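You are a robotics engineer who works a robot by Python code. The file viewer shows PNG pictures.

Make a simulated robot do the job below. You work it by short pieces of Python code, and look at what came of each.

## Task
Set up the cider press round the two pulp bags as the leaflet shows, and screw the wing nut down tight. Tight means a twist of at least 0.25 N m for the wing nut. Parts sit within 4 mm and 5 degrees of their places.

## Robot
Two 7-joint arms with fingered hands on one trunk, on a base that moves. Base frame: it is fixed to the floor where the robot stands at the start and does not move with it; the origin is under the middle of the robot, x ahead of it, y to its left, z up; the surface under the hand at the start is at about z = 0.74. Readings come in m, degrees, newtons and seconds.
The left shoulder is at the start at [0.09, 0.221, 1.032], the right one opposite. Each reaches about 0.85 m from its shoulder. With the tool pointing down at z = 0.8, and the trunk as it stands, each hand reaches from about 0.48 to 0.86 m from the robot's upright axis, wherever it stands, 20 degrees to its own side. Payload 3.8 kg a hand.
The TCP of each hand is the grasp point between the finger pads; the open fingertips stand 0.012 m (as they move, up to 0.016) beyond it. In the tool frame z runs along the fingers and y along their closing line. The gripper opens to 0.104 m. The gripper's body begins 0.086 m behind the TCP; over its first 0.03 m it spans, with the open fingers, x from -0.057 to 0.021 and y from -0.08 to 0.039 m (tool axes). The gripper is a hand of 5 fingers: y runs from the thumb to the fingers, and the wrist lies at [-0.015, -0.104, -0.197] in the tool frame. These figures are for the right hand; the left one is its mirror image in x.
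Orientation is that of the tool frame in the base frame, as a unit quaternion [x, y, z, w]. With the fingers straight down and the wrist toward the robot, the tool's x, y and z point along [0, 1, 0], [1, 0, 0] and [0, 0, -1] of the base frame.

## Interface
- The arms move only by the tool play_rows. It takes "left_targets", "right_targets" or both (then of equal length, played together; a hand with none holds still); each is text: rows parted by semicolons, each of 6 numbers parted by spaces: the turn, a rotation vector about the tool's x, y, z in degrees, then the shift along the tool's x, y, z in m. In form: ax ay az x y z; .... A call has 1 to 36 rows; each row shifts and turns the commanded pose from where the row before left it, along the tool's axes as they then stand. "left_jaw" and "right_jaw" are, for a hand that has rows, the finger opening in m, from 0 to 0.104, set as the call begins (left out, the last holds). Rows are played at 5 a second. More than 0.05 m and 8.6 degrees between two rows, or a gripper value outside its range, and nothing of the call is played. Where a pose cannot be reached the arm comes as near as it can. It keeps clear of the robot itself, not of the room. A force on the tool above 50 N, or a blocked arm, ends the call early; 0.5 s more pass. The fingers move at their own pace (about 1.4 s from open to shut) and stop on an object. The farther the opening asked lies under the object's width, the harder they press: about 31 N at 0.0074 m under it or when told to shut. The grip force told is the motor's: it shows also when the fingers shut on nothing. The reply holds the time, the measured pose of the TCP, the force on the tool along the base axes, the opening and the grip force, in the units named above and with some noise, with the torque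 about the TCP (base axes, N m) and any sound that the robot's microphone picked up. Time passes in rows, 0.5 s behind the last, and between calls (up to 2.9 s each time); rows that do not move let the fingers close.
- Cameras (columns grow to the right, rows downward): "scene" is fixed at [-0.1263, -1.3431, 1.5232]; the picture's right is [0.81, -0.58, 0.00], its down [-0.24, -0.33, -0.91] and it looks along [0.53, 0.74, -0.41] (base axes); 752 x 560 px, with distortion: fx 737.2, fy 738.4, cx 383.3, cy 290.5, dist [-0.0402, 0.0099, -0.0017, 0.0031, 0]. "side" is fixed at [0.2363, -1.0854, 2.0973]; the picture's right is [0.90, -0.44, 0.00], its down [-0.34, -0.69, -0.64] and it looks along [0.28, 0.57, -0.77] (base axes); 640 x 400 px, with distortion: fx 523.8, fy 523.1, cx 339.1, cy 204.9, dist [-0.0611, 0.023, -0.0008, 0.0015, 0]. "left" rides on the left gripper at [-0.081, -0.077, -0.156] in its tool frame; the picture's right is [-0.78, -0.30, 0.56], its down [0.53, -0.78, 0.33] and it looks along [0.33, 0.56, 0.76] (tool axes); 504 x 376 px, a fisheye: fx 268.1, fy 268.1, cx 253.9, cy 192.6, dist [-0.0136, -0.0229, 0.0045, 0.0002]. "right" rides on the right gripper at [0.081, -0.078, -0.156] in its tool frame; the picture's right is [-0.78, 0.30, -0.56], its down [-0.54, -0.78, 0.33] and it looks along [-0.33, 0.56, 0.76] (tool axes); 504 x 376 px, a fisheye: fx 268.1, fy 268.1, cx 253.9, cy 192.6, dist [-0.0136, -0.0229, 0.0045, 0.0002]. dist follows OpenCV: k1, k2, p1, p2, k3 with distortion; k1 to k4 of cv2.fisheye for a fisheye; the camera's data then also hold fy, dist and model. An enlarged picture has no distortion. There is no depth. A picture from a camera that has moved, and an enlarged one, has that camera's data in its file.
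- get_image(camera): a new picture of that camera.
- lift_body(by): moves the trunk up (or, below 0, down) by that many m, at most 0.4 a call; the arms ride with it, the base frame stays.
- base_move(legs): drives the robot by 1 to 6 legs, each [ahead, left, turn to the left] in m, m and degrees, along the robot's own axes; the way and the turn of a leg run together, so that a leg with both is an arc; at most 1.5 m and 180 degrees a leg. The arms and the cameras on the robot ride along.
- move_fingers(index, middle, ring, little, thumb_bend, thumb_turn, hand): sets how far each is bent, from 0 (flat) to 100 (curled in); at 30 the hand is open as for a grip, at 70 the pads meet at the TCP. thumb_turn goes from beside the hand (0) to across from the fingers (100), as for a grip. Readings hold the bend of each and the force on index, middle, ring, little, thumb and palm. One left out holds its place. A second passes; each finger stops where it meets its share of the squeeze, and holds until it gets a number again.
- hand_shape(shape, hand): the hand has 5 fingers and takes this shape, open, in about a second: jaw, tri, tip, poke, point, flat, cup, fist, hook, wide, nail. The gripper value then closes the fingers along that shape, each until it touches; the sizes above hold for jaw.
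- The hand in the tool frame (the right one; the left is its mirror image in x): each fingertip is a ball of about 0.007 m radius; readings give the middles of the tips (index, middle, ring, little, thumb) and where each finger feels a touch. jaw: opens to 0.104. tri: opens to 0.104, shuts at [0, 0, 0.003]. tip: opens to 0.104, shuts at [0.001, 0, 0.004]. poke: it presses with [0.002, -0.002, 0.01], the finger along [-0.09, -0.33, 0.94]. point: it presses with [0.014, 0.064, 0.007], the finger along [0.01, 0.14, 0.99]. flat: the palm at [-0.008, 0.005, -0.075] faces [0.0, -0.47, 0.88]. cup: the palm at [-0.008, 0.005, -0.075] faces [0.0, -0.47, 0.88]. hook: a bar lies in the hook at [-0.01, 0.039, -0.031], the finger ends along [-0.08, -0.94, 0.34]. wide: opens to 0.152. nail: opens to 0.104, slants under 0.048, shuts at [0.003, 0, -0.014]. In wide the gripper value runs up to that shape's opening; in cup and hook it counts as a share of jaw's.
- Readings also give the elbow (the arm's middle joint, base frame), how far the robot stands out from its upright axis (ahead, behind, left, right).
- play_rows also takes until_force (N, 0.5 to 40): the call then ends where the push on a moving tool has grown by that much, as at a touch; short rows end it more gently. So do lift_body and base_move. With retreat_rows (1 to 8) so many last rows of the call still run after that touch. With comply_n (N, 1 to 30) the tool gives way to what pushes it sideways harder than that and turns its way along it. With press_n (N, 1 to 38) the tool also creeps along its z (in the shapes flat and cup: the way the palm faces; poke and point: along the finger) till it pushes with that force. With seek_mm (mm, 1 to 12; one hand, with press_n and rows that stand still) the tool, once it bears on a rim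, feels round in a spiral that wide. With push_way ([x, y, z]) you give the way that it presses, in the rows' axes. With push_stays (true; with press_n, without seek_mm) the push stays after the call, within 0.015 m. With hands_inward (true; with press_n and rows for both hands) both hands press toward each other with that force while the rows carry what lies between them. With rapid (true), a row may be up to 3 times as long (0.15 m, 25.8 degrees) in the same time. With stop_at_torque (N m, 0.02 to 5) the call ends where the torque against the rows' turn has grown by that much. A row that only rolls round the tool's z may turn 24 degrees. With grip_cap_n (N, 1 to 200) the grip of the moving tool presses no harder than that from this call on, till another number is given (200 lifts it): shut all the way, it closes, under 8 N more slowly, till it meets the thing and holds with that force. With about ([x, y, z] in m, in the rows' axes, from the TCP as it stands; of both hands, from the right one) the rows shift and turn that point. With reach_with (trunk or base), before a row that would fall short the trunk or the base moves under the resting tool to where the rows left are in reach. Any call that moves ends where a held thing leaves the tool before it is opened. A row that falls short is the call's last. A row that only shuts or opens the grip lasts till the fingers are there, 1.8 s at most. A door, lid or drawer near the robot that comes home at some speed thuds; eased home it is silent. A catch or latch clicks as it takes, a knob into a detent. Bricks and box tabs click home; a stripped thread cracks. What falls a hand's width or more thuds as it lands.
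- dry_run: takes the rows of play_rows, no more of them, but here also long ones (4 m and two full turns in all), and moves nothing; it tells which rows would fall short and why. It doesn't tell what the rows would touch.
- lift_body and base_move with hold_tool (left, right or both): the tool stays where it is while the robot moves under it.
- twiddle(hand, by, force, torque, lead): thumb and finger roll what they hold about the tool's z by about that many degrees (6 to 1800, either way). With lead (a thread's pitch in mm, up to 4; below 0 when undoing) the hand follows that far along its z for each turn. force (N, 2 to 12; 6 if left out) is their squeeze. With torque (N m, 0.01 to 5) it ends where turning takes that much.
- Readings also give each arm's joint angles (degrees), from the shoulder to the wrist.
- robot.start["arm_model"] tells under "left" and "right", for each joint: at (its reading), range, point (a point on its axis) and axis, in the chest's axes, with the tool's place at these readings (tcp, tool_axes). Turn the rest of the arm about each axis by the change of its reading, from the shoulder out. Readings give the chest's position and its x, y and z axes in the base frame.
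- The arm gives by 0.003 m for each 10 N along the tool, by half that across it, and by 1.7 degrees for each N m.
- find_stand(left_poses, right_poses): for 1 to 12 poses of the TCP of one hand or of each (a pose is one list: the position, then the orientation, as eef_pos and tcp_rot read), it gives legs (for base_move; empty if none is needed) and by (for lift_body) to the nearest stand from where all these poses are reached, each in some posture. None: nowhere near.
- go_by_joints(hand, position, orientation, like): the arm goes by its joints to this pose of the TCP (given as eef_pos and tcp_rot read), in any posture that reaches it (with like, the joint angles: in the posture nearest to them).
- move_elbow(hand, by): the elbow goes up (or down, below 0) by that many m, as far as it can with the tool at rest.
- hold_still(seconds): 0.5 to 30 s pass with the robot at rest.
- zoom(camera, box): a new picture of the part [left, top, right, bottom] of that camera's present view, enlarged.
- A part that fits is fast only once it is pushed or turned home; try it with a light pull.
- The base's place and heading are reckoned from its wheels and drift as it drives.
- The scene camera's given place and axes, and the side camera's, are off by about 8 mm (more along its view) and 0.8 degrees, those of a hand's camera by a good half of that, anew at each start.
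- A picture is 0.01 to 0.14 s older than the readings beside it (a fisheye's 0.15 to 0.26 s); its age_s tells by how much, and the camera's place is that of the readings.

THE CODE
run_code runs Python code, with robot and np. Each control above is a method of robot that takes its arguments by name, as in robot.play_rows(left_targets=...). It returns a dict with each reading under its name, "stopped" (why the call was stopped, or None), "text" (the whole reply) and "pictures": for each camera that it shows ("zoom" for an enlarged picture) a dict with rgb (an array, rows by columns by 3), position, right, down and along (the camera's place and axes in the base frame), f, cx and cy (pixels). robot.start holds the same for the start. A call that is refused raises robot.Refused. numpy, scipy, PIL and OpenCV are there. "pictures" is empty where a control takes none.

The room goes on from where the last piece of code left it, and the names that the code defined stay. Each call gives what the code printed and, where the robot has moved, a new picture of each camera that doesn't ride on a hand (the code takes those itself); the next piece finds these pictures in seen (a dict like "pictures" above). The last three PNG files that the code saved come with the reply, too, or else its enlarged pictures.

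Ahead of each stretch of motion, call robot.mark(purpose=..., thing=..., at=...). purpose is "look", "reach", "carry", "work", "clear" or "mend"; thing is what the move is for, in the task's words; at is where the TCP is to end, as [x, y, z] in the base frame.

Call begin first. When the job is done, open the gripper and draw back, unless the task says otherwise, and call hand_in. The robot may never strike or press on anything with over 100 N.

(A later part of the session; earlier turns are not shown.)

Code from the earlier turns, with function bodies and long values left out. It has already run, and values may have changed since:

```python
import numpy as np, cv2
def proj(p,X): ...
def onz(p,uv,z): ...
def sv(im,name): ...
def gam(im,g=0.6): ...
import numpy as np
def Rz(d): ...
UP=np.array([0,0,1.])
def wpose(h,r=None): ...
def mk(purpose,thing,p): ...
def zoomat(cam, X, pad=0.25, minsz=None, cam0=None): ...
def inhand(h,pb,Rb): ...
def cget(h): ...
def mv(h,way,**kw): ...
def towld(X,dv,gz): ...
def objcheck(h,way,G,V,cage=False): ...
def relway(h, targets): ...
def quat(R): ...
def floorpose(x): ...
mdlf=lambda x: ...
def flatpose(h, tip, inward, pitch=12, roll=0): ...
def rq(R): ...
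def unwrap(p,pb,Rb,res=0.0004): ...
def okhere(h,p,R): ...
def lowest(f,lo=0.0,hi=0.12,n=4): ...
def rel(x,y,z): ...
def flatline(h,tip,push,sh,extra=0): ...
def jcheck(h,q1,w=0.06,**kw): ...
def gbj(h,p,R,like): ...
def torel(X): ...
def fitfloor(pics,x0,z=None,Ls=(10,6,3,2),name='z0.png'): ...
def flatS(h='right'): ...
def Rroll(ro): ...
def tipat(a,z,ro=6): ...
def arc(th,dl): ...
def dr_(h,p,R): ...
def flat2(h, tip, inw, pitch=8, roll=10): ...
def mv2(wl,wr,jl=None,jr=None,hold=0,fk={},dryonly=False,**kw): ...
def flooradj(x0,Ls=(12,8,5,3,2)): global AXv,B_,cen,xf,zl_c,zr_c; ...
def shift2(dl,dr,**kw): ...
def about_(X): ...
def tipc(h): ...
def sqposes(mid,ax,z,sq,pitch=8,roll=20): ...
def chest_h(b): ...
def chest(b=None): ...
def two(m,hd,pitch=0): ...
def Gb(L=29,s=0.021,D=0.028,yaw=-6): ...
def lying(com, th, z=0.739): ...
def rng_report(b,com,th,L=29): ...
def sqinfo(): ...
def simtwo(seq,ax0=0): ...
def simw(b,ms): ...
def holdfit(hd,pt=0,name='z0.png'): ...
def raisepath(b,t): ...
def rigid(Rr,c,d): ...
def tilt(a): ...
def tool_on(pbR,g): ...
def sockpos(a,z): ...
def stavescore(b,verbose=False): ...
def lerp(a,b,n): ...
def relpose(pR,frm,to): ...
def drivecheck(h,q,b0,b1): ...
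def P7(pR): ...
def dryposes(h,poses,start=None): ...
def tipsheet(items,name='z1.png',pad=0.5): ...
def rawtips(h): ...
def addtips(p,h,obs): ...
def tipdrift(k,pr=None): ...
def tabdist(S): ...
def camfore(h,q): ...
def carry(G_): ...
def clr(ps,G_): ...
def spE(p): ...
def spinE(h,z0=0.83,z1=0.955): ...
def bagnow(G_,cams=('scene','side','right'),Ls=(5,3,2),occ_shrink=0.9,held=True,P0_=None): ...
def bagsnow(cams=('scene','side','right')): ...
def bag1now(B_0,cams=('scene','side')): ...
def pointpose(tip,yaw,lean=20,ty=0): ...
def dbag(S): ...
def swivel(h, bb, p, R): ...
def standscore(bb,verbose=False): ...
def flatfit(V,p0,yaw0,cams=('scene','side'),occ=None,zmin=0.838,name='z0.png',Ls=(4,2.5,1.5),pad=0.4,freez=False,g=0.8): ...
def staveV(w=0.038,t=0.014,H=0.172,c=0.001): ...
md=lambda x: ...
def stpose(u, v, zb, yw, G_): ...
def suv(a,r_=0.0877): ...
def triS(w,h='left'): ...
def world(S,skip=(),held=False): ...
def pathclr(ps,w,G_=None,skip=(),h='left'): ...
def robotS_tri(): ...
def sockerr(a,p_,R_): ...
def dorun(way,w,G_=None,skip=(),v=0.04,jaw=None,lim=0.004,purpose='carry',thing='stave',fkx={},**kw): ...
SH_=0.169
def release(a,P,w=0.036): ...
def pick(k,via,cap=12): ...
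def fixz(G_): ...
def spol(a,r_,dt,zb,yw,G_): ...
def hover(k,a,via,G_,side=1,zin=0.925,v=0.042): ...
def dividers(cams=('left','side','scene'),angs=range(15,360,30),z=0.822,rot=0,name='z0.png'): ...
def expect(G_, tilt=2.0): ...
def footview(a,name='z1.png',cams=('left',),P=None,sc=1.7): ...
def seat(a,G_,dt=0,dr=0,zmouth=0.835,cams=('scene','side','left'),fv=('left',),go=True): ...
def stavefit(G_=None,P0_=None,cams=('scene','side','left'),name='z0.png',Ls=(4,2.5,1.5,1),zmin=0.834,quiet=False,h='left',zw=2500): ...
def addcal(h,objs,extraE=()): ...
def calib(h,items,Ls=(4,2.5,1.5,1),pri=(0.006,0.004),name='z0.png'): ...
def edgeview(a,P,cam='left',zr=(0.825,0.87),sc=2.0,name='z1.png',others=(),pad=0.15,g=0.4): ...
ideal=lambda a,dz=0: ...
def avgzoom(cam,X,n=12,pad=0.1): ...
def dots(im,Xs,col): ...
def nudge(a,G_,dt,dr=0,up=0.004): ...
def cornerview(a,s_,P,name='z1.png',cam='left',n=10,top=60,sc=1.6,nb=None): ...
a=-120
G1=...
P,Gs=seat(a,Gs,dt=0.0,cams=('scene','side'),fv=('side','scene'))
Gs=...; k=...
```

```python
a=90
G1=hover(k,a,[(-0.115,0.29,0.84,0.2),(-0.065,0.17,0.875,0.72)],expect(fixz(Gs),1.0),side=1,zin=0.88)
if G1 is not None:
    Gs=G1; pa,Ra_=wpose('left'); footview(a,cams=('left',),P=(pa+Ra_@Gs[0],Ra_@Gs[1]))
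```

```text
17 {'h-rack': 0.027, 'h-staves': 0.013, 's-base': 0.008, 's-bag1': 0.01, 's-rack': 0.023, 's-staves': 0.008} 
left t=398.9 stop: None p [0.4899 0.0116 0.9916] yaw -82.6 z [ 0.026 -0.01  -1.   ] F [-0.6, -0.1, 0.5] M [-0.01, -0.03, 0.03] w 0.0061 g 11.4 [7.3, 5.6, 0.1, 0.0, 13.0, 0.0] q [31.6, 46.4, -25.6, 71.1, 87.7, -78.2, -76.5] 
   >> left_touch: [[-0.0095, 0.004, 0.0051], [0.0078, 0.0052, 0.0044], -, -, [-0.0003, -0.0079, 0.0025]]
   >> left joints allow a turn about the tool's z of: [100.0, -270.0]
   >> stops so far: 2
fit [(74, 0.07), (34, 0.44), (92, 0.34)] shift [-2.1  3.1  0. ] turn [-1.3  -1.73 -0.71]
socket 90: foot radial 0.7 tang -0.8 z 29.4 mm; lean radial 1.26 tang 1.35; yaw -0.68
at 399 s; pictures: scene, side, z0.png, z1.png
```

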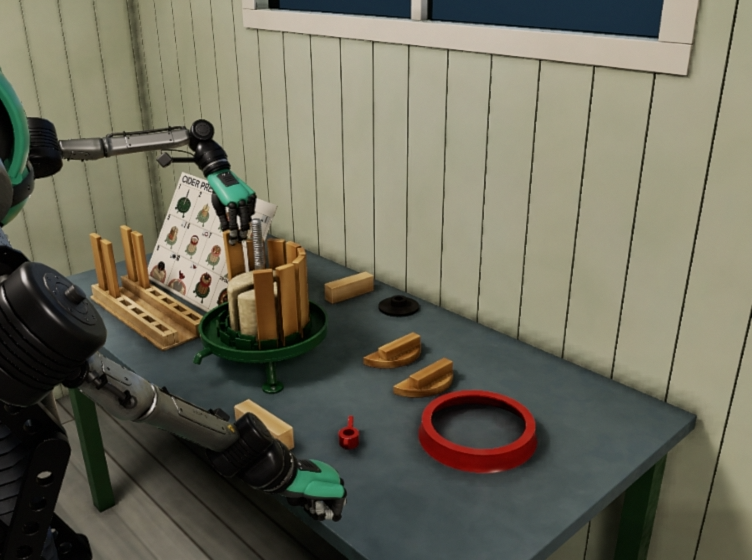

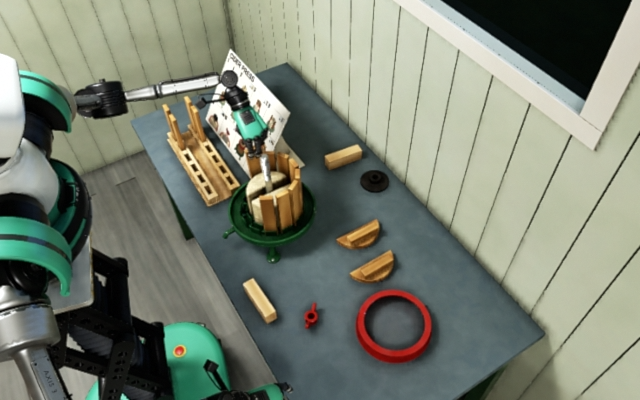

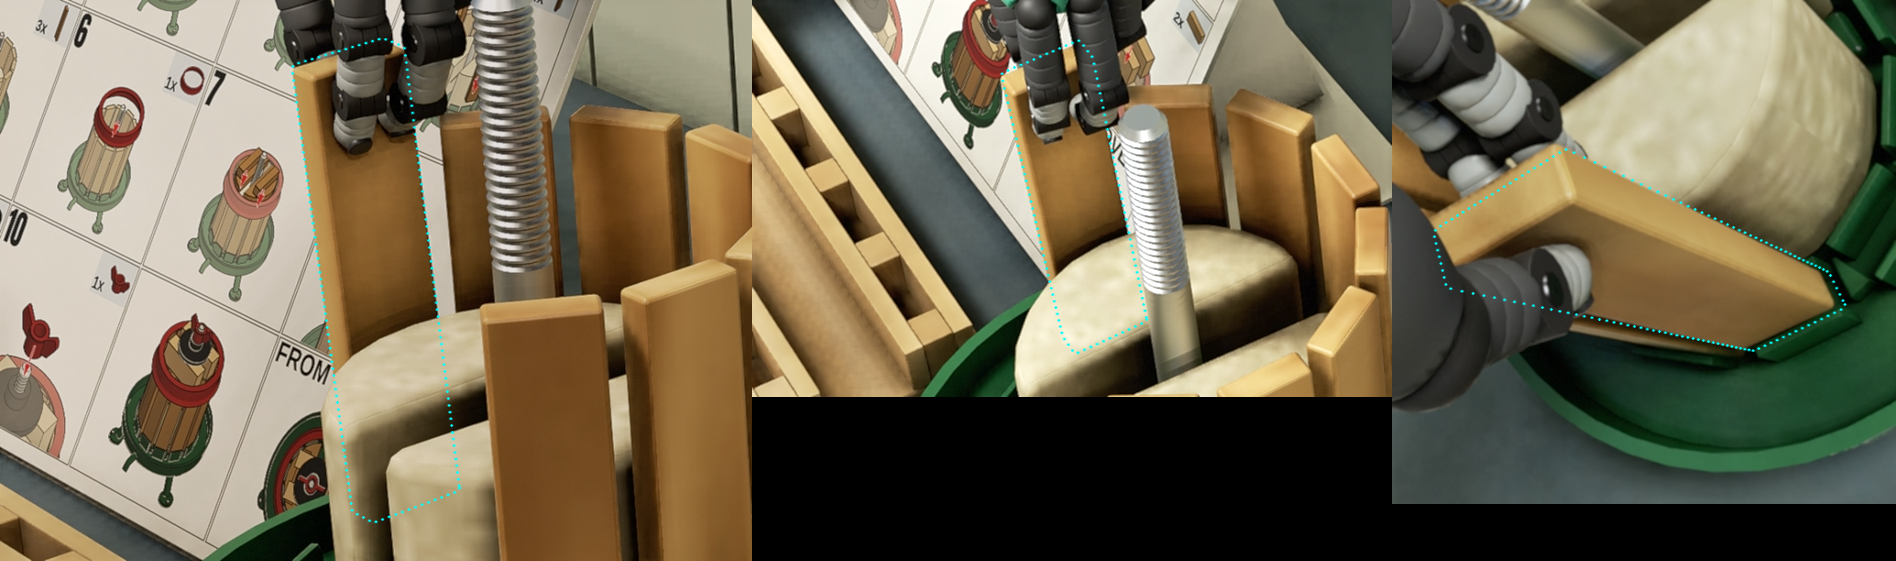

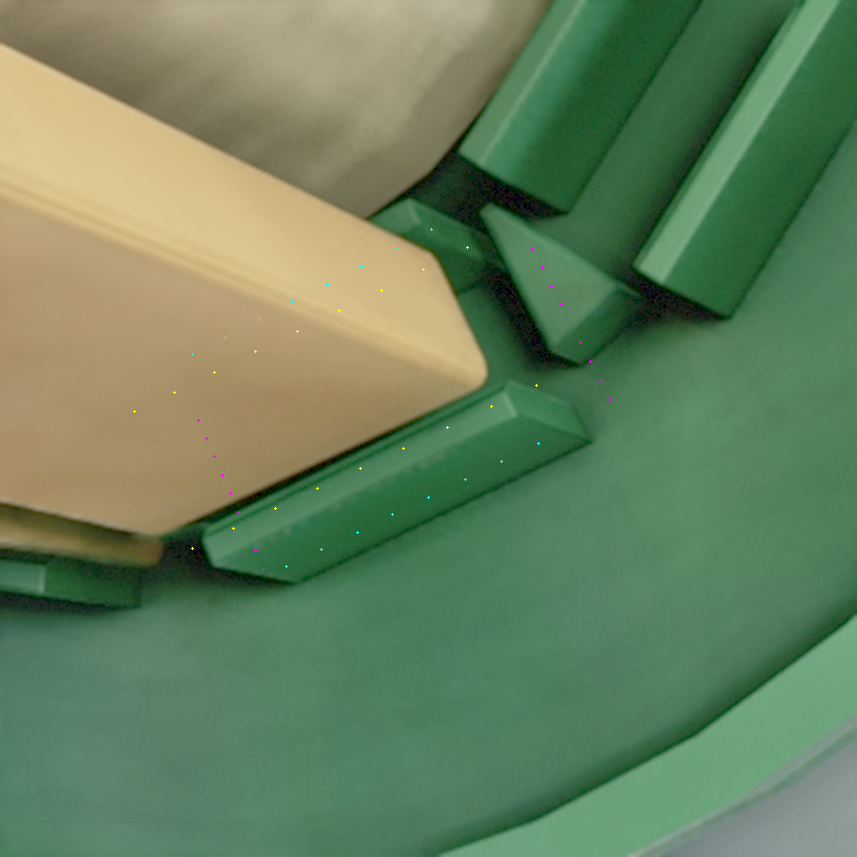

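```python
P,Gs=seat(a,Gs,dt=-0.0004,dr=-0.0012,go=False)
```

```text
fit [(71, 0.06), (31, 0.05), (101, 0.29)] shift [-2.  -0.9  0. ] turn [ 1.42 -0.44 -0.56]
socket 90: foot radial 1.4 tang -0.5 z 26.6 mm; lean radial -1.19 tang 0.76; yaw -0.63
NOT INSERTED
at 400 s; pictures: scene, side, z2.png, z1.png
```

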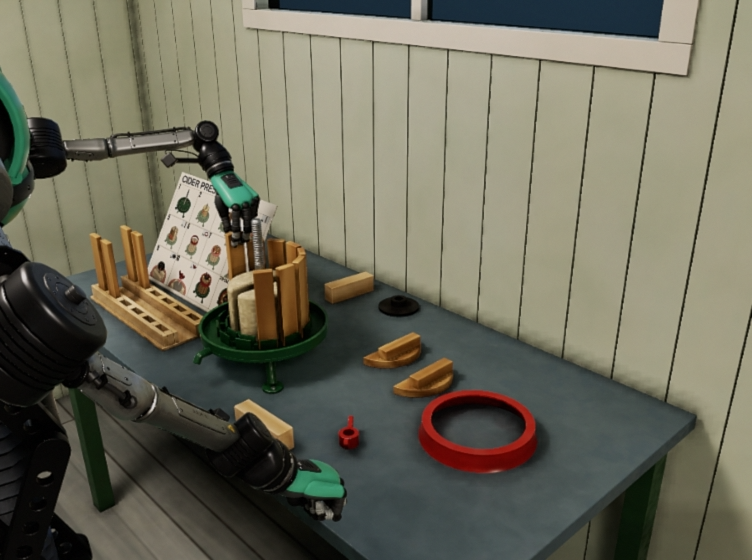

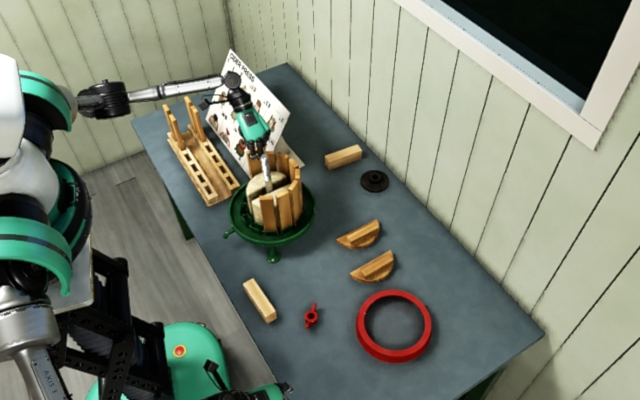

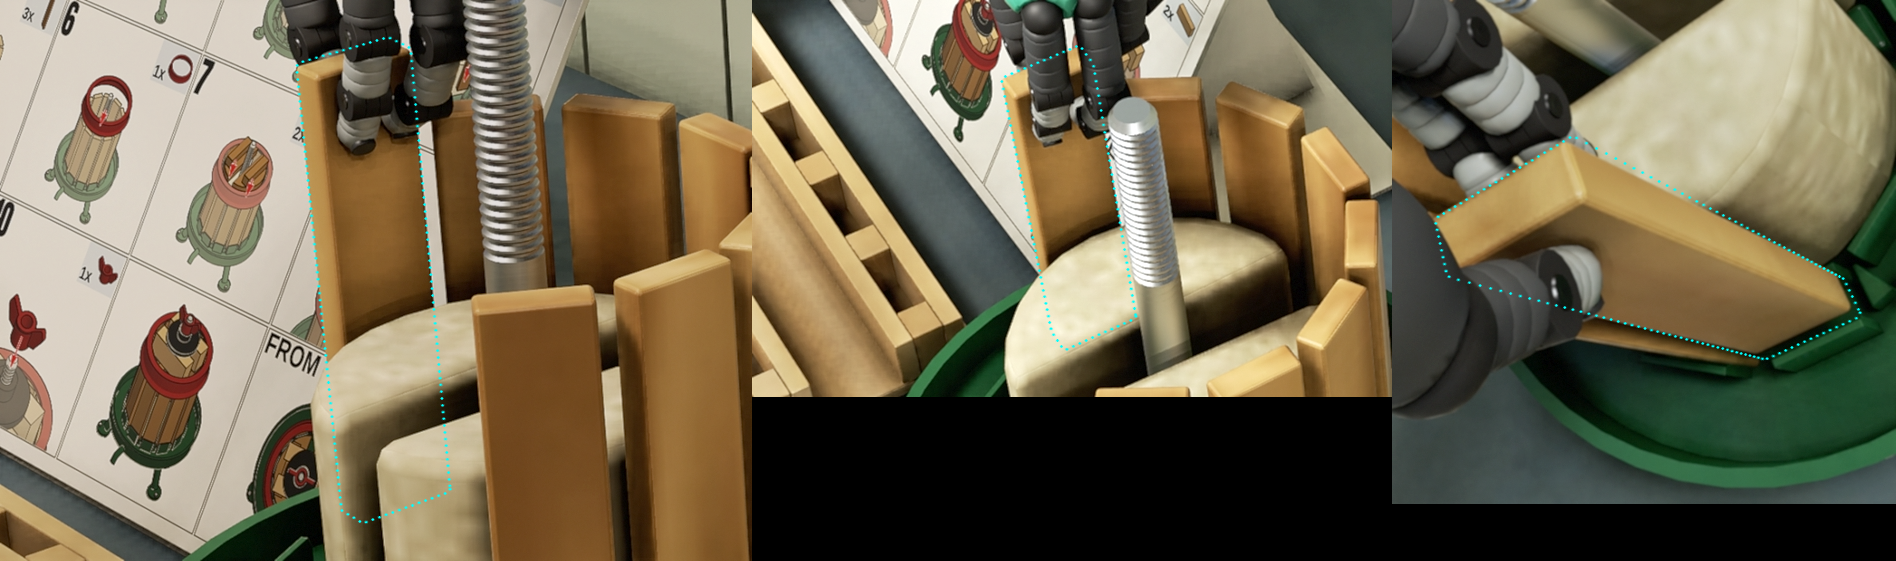

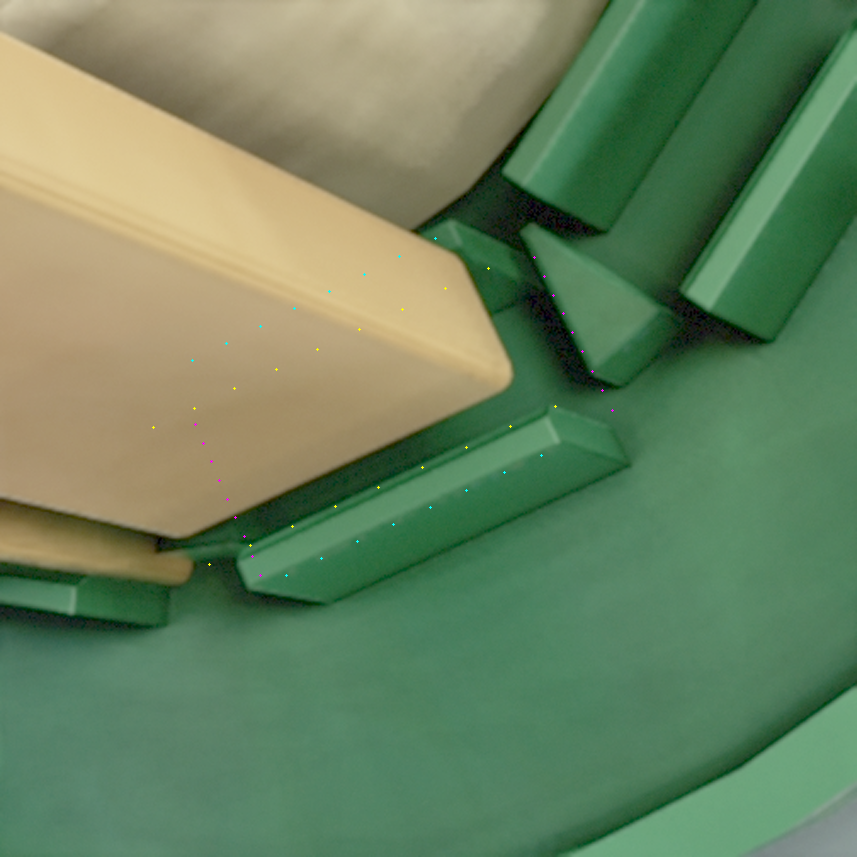

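```python
X=np.array([sockpos(a,0.825)+Rz(6.7+a)@d_ for d_ in ([0.02,0.03,0.015],[-0.02,-0.03,-0.015],[0.02,-0.03,0],[-0.02,0.03,0])])
ps=[zoomat('left',X,pad=0.1) for i in range(6)]
for p in ps: print(np.round(p['position'],4),np.round(p['along'],4),np.round(proj(p,sockpos(a,0.832)[None]),1),p['f'])
```

```text
[0.3974 0.0752 1.148 ] [ 0.4043 -0.5049 -0.7626] [[212.5 238.8]] 1880.2
[0.3974 0.0752 1.148 ] [ 0.4043 -0.5049 -0.7626] [[212.5 238.8]] 1880.2
[0.3974 0.0752 1.148 ] [ 0.4043 -0.5049 -0.7626] [[212.5 238.8]] 1880.2
[0.3974 0.0752 1.148 ] [ 0.4043 -0.5049 -0.7626] [[212.5 238.8]] 1880.2
[0.3974 0.0752 1.148 ] [ 0.4043 -0.5049 -0.7626] [[212.5 238.8]] 1880.2
[0.3974 0.0752 1.148 ] [ 0.4043 -0.5049 -0.7626] [[212.5 238.8]] 1880.2
at 400 s; pictures: 1398_zoom.png, 1400_zoom.png, 1402_zoom.png
```

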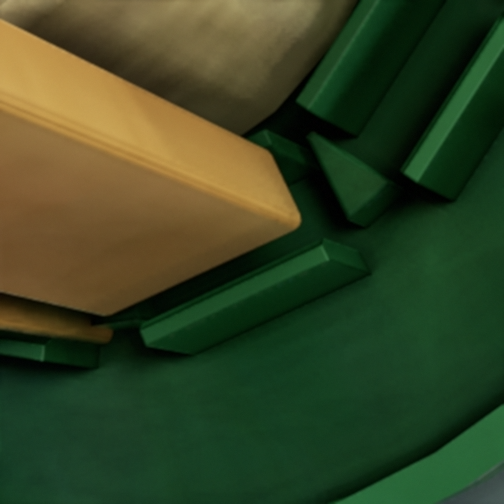

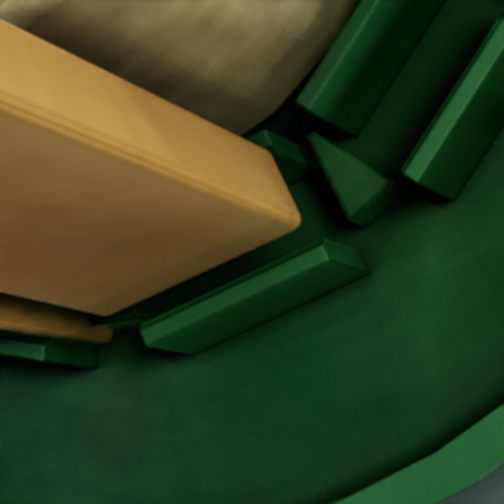

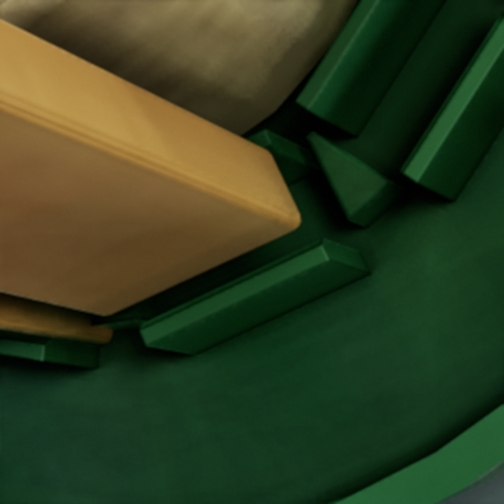

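```python
for zw in (2500,600,100):
    p_,R_,pics=stavefit(Gs,Ls=(12,9,6,4,2.5,1.5,1),zw=zw,name='z0.png'); sockerr(a,p_,R_)
footview(a,P=(p_,R_))
```

```text
fit [(70, 0.06), (28, 0.16), (97, 0.28)] shift [0.3 0.7 0.1] turn [-0.33  0.15 -0.6 ]
socket 90: foot radial 1.1 tang -0.3 z 26.6 mm; lean radial -0.88 tang 0.58; yaw -1.23
fit [(74, 0.06), (28, 0.22), (112, 0.19)] shift [0.4 1.5 2.6] turn [-0.93  0.18 -0.8 ]
socket 90: foot radial 0.2 tang -0.3 z 29.1 mm; lean radial -0.28 tang 0.49; yaw -1.44
fit [(73, 0.24), (29, 0.36), (111, 0.15)] shift [0.1 2.2 4. ] turn [-1.4  -0.21 -0.49]
socket 90: foot radial -0.6 tang -0.9 z 30.5 mm; lean radial 0.22 tang 0.82; yaw -1.12
at 400 s; pictures: z0.png, z1.png
```

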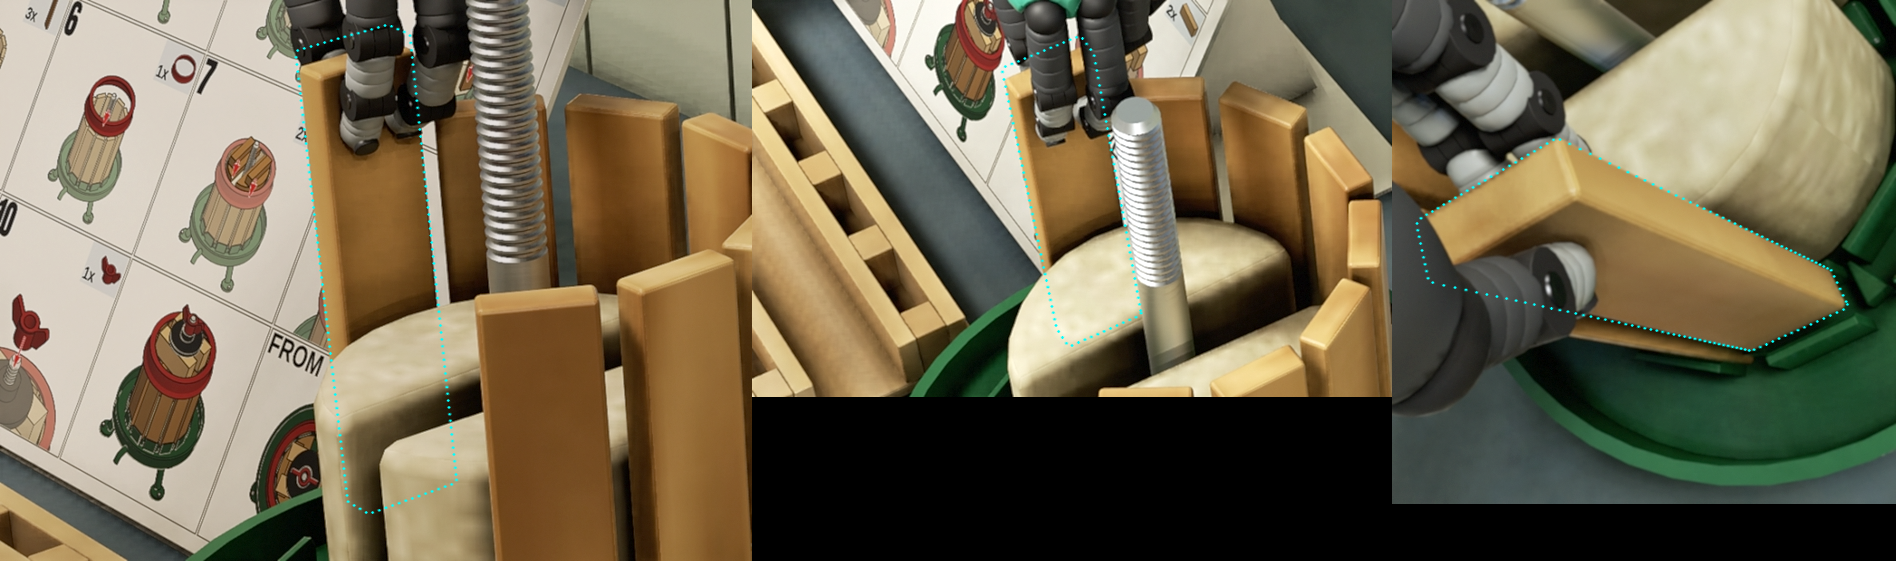

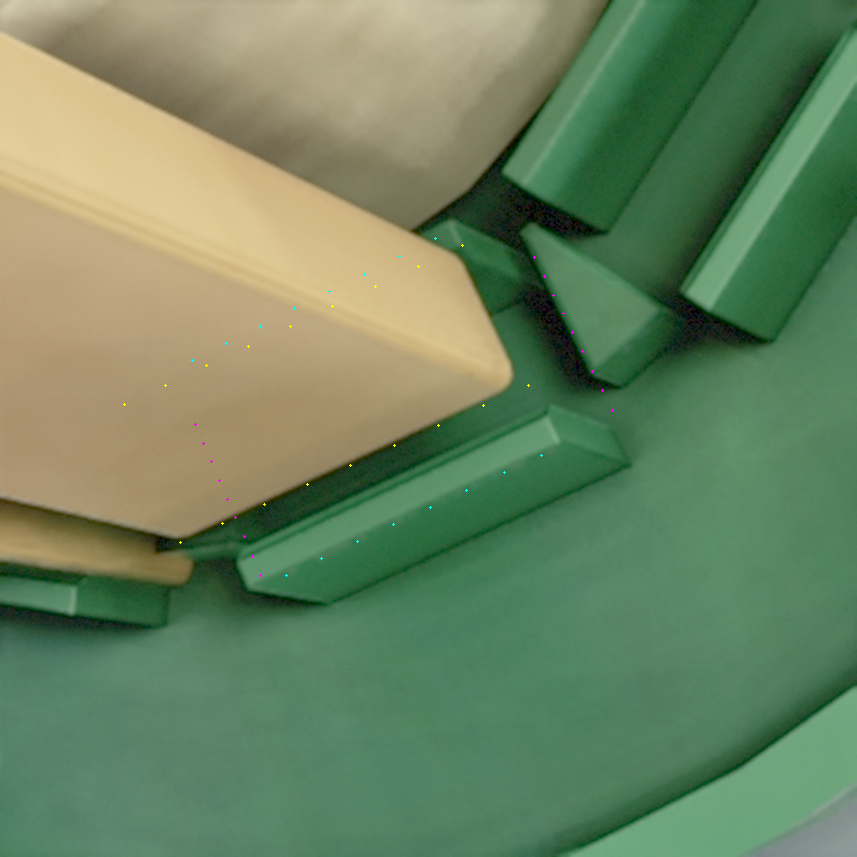

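```python
def down(a,G_,dt,dr,cams=('scene','side','left')):
    p_,R_=cget('left'); d=Rz(6.7+a)@[dr,dt,0]; zf=(lambda p,R: (p+R@G_[0])[2]-SH_)(*wpose('left'))
    mk('carry','stave',p_+d+UP*(0.81-zf))
    r=mv('left',[(p_+d+UP*(min(0.834,zf-0.001)-zf),R_,0.003),(p_+d+UP*(0.807-zf),R_)],fk=dict(v=0.005,sig=0.3),until_force=4.0,quiet=True)
    zf=(lambda p,R: (p+R@G_[0])[2]-SH_)(*wpose('left')); print(r['stopped'] and r['stopped'][:20],r['left_contact_force'],'foot z by the arm %.4f'%zf)
    p_,R_,pics=stavefit(G_,zmin=0.84,cams=cams); e,t,y_=sockerr(a,p_,R_); return ((p_,R_) if zf<0.8135 else None)
P=down(a,Gs,0.0013,0.0012); print(P)
pa,Ra_=wpose('left'); footview(a,P=(pa+Ra_@Gs[0],Ra_@Gs[1]))
```

```text
stopped in row 8 (le [-0.5, -0.1, 0.3] foot z by the arm 0.8109
fit [(53, 0.08), (25, 0.07), (68, 0.37)] shift [ 1.1 -0.7  0.1] turn [ 0.3   0.15 -0.13]
socket 90: foot radial 3.5 tang -0.1 z 1.1 mm; lean radial -1.50 tang 0.77; yaw -0.77
(array([0.4906, 0.0092, 0.98  ]), array([[ 0.1033,  0.9946, -0.0102],
       [-0.9943,  0.103 , -0.0275],
       [-0.0263,  0.013 ,  0.9996]]))
at 402 s; pictures: scene, side, z0.png, z1.png
```

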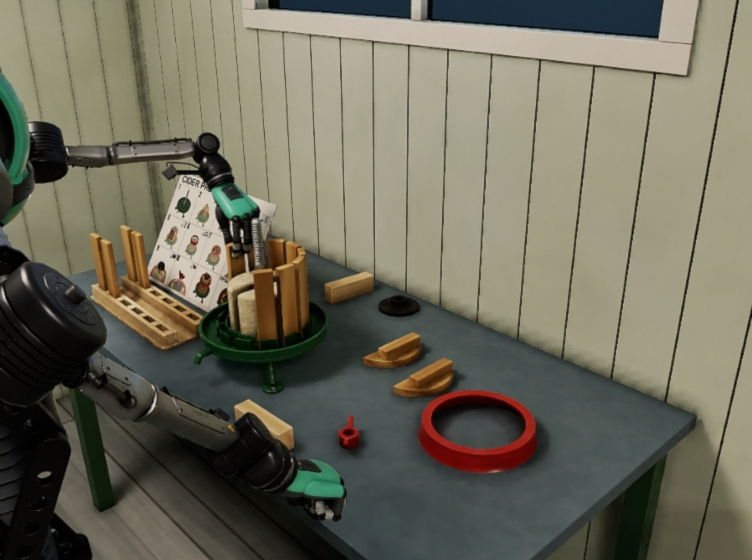

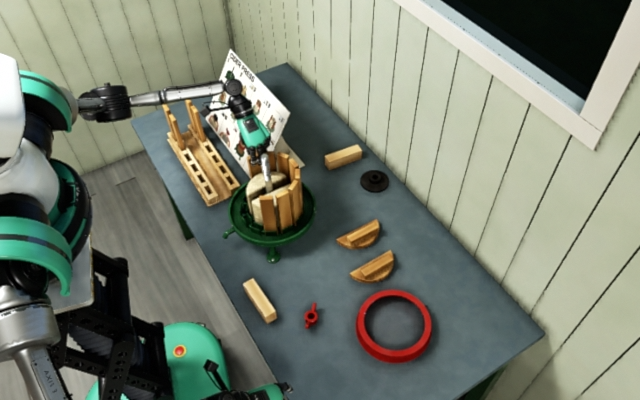

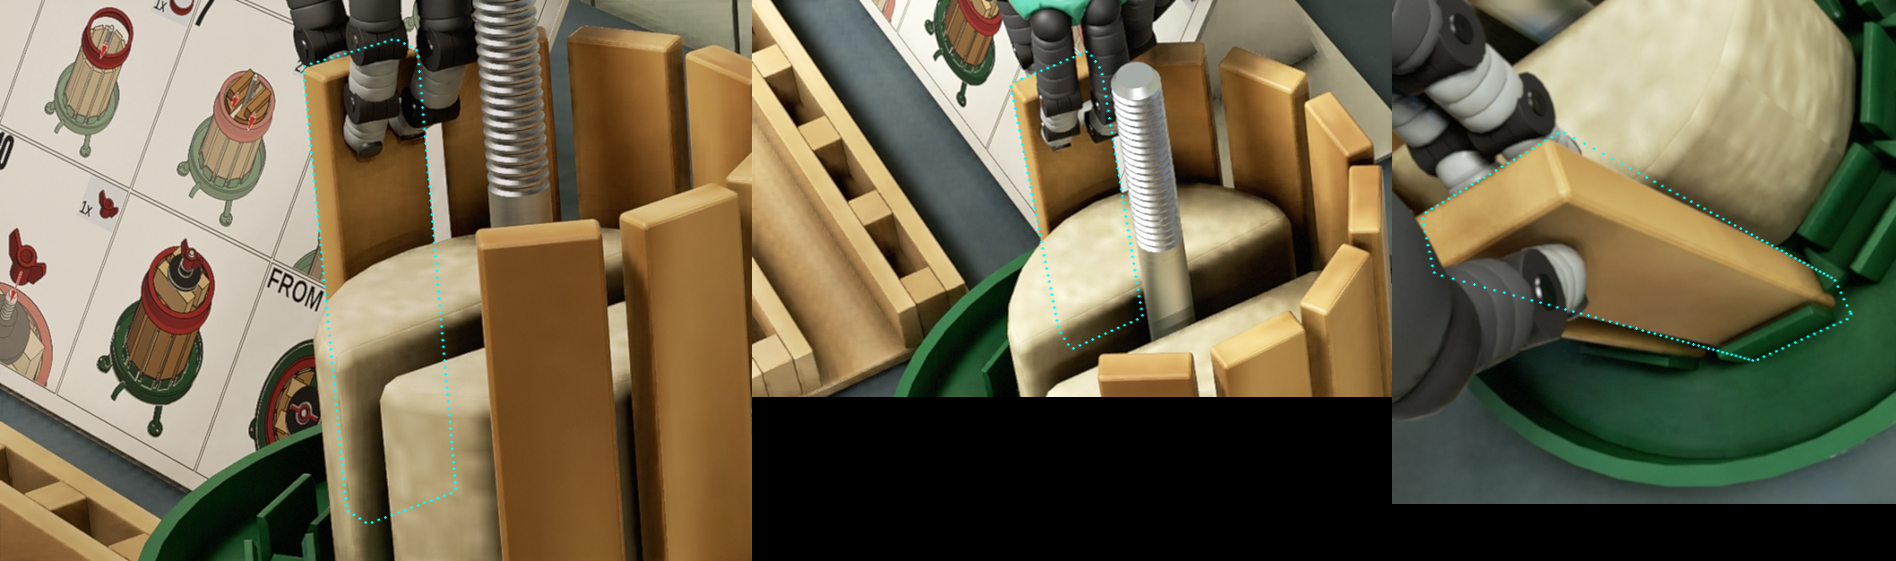

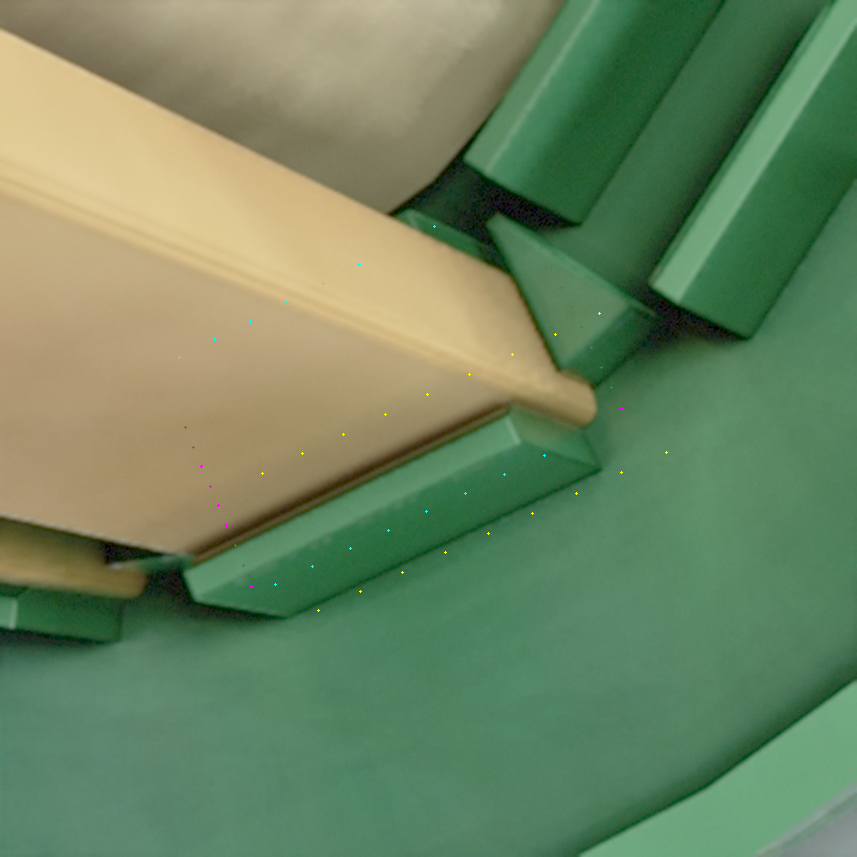

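```python
def fv2(a,name='z1.png',sc=1.9):
    global FVP
    X=np.array([sockpos(a,0.83)+Rz(6.7+a)@d_ for d_ in ([0.016,0.026,0.012],[-0.016,-0.026,-0.012],[0.016,-0.026,0],[-0.016,0.026,0])]); p=zoomat('left',X,pad=0.1)
    im=cv2.resize(np.ascontiguousarray(gam(p['rgb'],0.45)),None,fx=sc,fy=sc,interpolation=cv2.INTER_CUBIC); FVP=(p,sc); sv(im,name)
def relfoot(a,G_,foot,wall):
    p,sc=FVP; zf=(lambda p,R: (p+R@G_[0])[2]-SH_)(*wpose('left')); un=lambda uv,z: np.array([onz(p,(np.array(u)+0.5)/sc-0.5,z) for u in uv]).reshape(-1,3)
    Ra=Rz(6.7+a); F=(un(foot,zf)-sockpos(a,0))@Ra; W=(un(wall,0.8323)-sockpos(a,0))@Ra
    e=F.mean(0)-W.mean(0)+[0.0041,0,0]; ang=lambda Q: np.degrees(np.arctan(-(Q[1,0]-Q[0,0])/(Q[1,1]-Q[0,1])))
    print('foot z %.4f, width %.1f, wall %.1f at'%(zf,np.linalg.norm(F[0]-F[1])*1e3,np.linalg.norm(W[0]-W[1])*1e3),np.round(W.mean(0)[:2]*1e3,1),'rel radial %.1f tang %.1f yaw %.1f'%(e[0]*1e3,e[1]*1e3,ang(F)-ang(W))); return e[0],e[1]
if release(a,ideal(a)):
    k='F4'; Gs=pick(k,via=[((-0.03,0.17,1.025),0.3),((-0.05,0.36,0.99),0.85)])
    print(Gs)
```

```text
released, force 0.1 w 0.0352
18 {'h-rack': 0.022, 'h-staves': 0.01} 
left t=408.1 stop: None p [0.3982 0.3737 0.9009] yaw 6.4 z [ 0.     0.002 -1.   ] F [0.4, -0.1, -0.4] M [0.04, -0.05, 0.04] w 0.0368 g 0.0 [0.0, 0.1, 0.0, 0.0, 0.0, 0.0] q [-13.4, 59.1, 8.9, 59.4, 85.1, -35.8, -30.3] 
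   >> left joints allow a turn about the tool's z of: [30.0, 0.0]
   >> stops so far: 2
off [-1.   0.5 -0.1]
0.0114 [4.0, 4.3, 0.0, 0.1, 8.2, 0.0]
fit [(97, 0.11), (57, 0.13), (71, 0.35)] shift [-2.9 -0.6  0.2] turn [-0.27 -0.71 -1.08]
(array([-0.0009, -0.0021, -0.0165]), array([[-0.0134,  0.9999,  0.0079],
       [ 0.9998,  0.0135, -0.011 ],
       [-0.0112,  0.0078, -0.9999]]))
at 410 s; pictures: scene, side, z1.png
```

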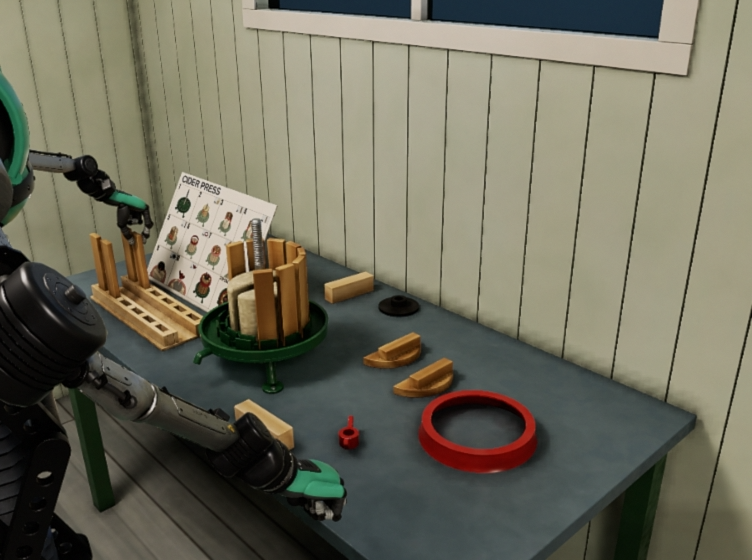

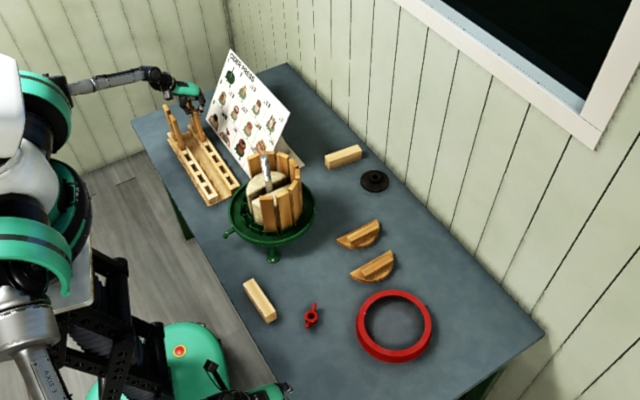

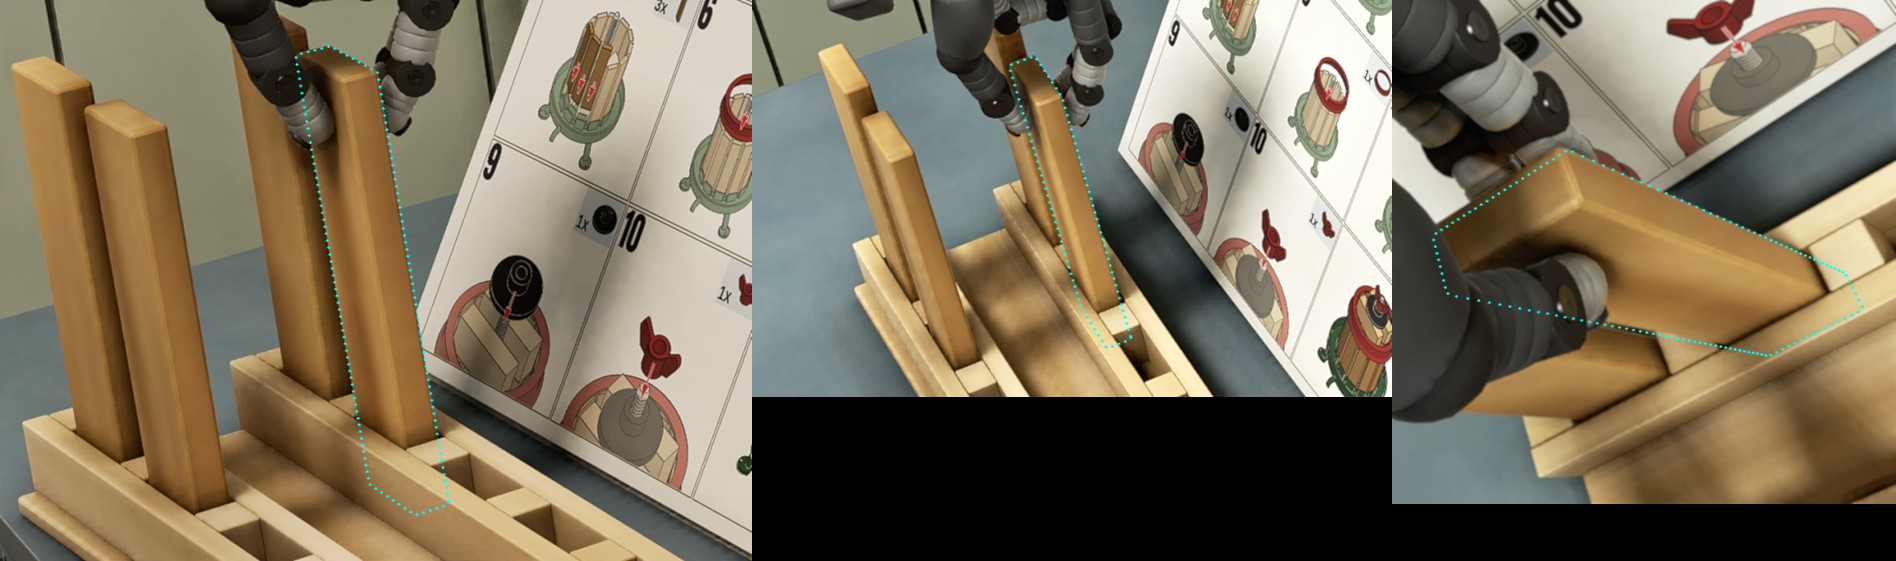

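```python
a=120
G1=hover(k,a,[(-0.06,0.35,0.835,0.15),(-0.075,0.17,0.875,0.8)],expect(fixz(Gs),1.0),side=1,zin=0.88)
if G1 is not None:
    Gs=G1; fv2(a)
```

```text
15 {'h-rack': 0.027, 'h-staves': 0.012, 's-base': 0.008, 's-bag1': 0.011, 's-rack': 0.025, 's-staves': 0.008} 
left t=413.3 stop: None p [ 0.4476 -0.0077  0.9925] yaw -52.5 z [ 0.016 -0.011 -1.   ] F [0.1, -0.2, 0.0] M [-0.02, 0.01, 0.01] w 0.0106 g 11.8 [5.6, 5.4, 0.0, 0.0, 11.0, 0.0] q [11.5, 60.3, -22.7, 99.0, 79.3, -52.4, -33.3] 
   >> left_touch: [[-0.0088, 0.0059, 0.0047], [0.0079, 0.0065, 0.0033], -, -, [0.0003, -0.0078, 0.0034]]
   >> left joints allow a turn about the tool's z of: [150.0, -130.0]
   >> stops so far: 2
fit [(109, 0.18), (64, 0.08), (93, 0.15)] shift [ 2.5 -0.2  0.3] turn [-0.2  -0.01  0.45]
socket 120: foot radial 0.3 tang 3.0 z 30.3 mm; lean radial 0.21 tang -0.25; yaw 0.53
at 413 s; pictures: scene, side, z0.png, z1.png
```

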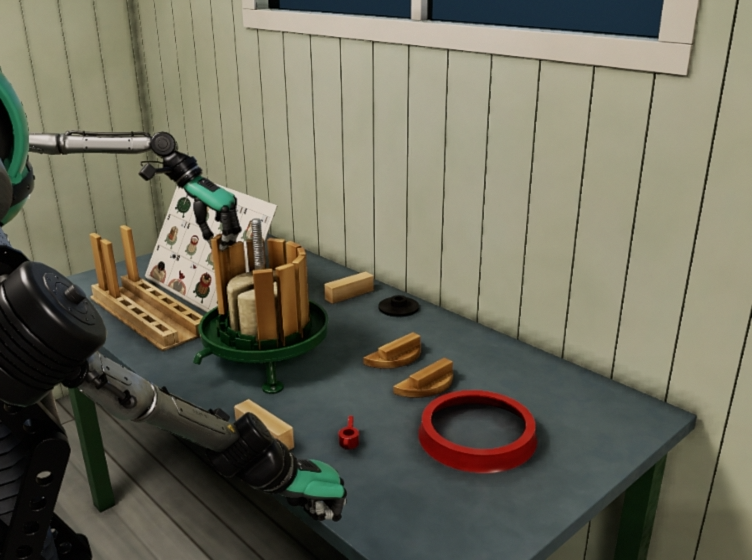

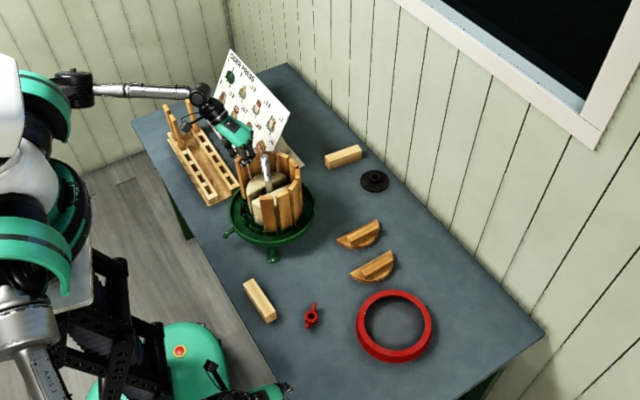

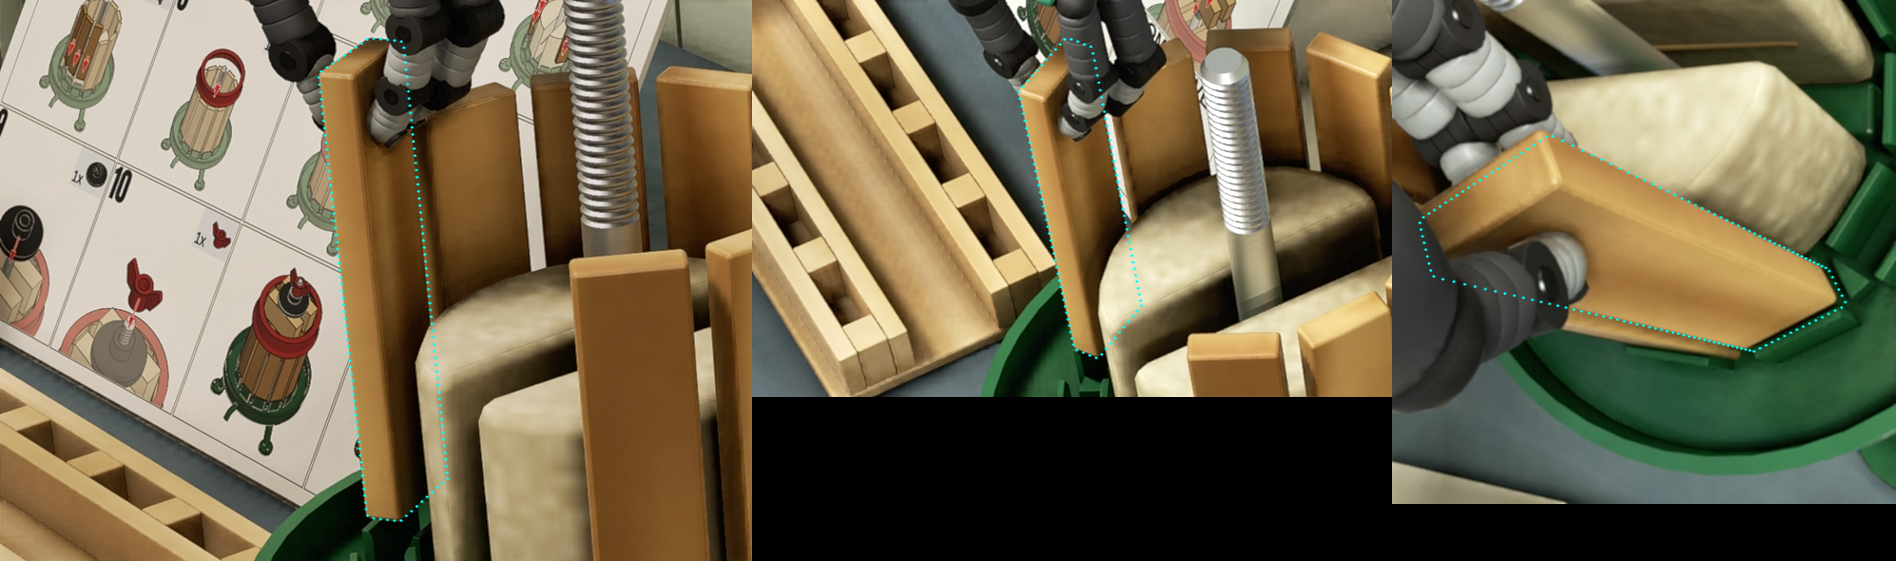

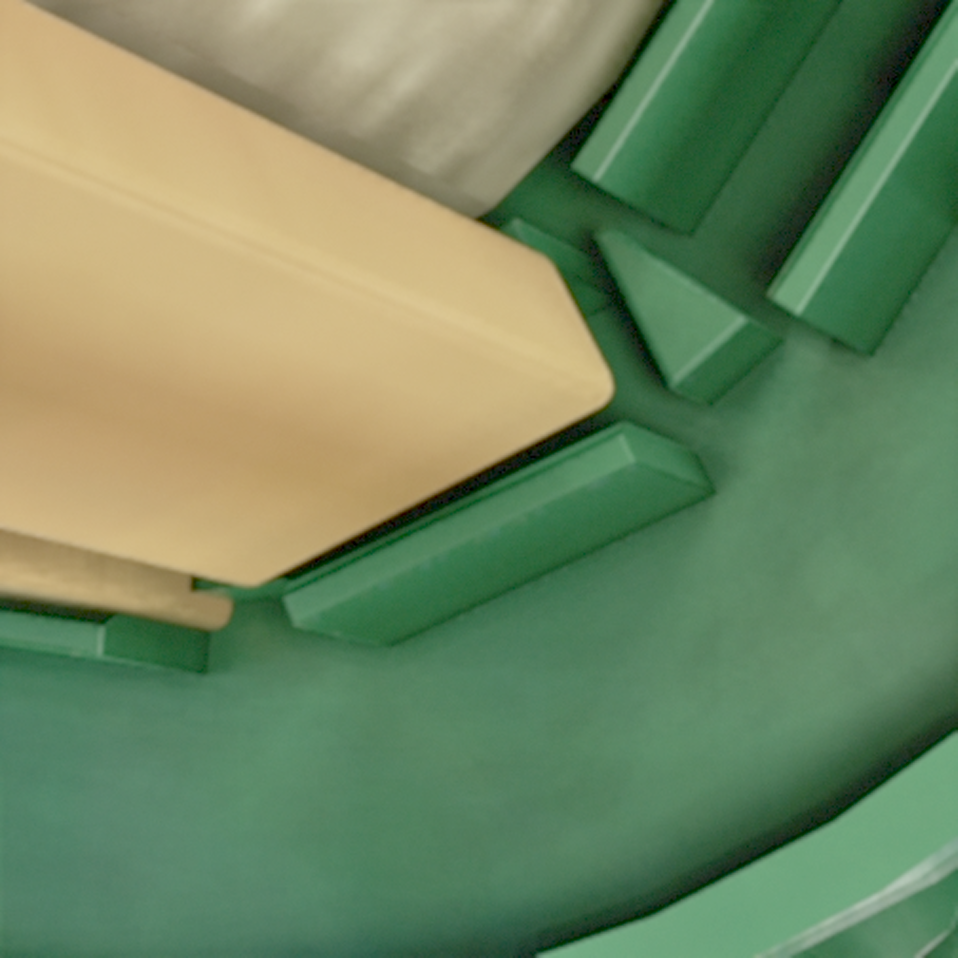

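```python
er,et=relfoot(a,Gs,[(256.5,587.6),(623.5,398)],[(291,629),(634,461)])
er=0.6*er+0.4*0.0003; et=0.7*et+0.3*0.003; print(er,et)
if abs(er)<0.003 and abs(et)<0.004:
    P=down(a,Gs,-et,-er); print(P); fv2(a)
```

```text
foot z 0.8403, width 36.5, wall 34.4 at [ 7.9 -1.1] rel radial 1.4 tang 2.4 yaw 0.8
0.0009470681670960103 0.0025486475942945895
stopped in row 10 (l [0.2, -0.2, 0.7] foot z by the arm 0.8097
fit [(76, 0.16), (45, 0.09), (63, 0.27)] shift [0.3 0.  0.2] turn [-0.02  0.73  0.09]
socket 120: foot radial -0.4 tang 0.6 z -0.1 mm; lean radial -0.21 tang -0.85; yaw 0.62
(array([ 0.4526, -0.0062,  0.9789]), array([[ 0.6063,  0.7951,  0.014 ],
       [-0.7952,  0.6063,  0.0059],
       [-0.0039, -0.0147,  0.9999]]))
at 416 s; pictures: scene, side, z0.png, z1.png
```

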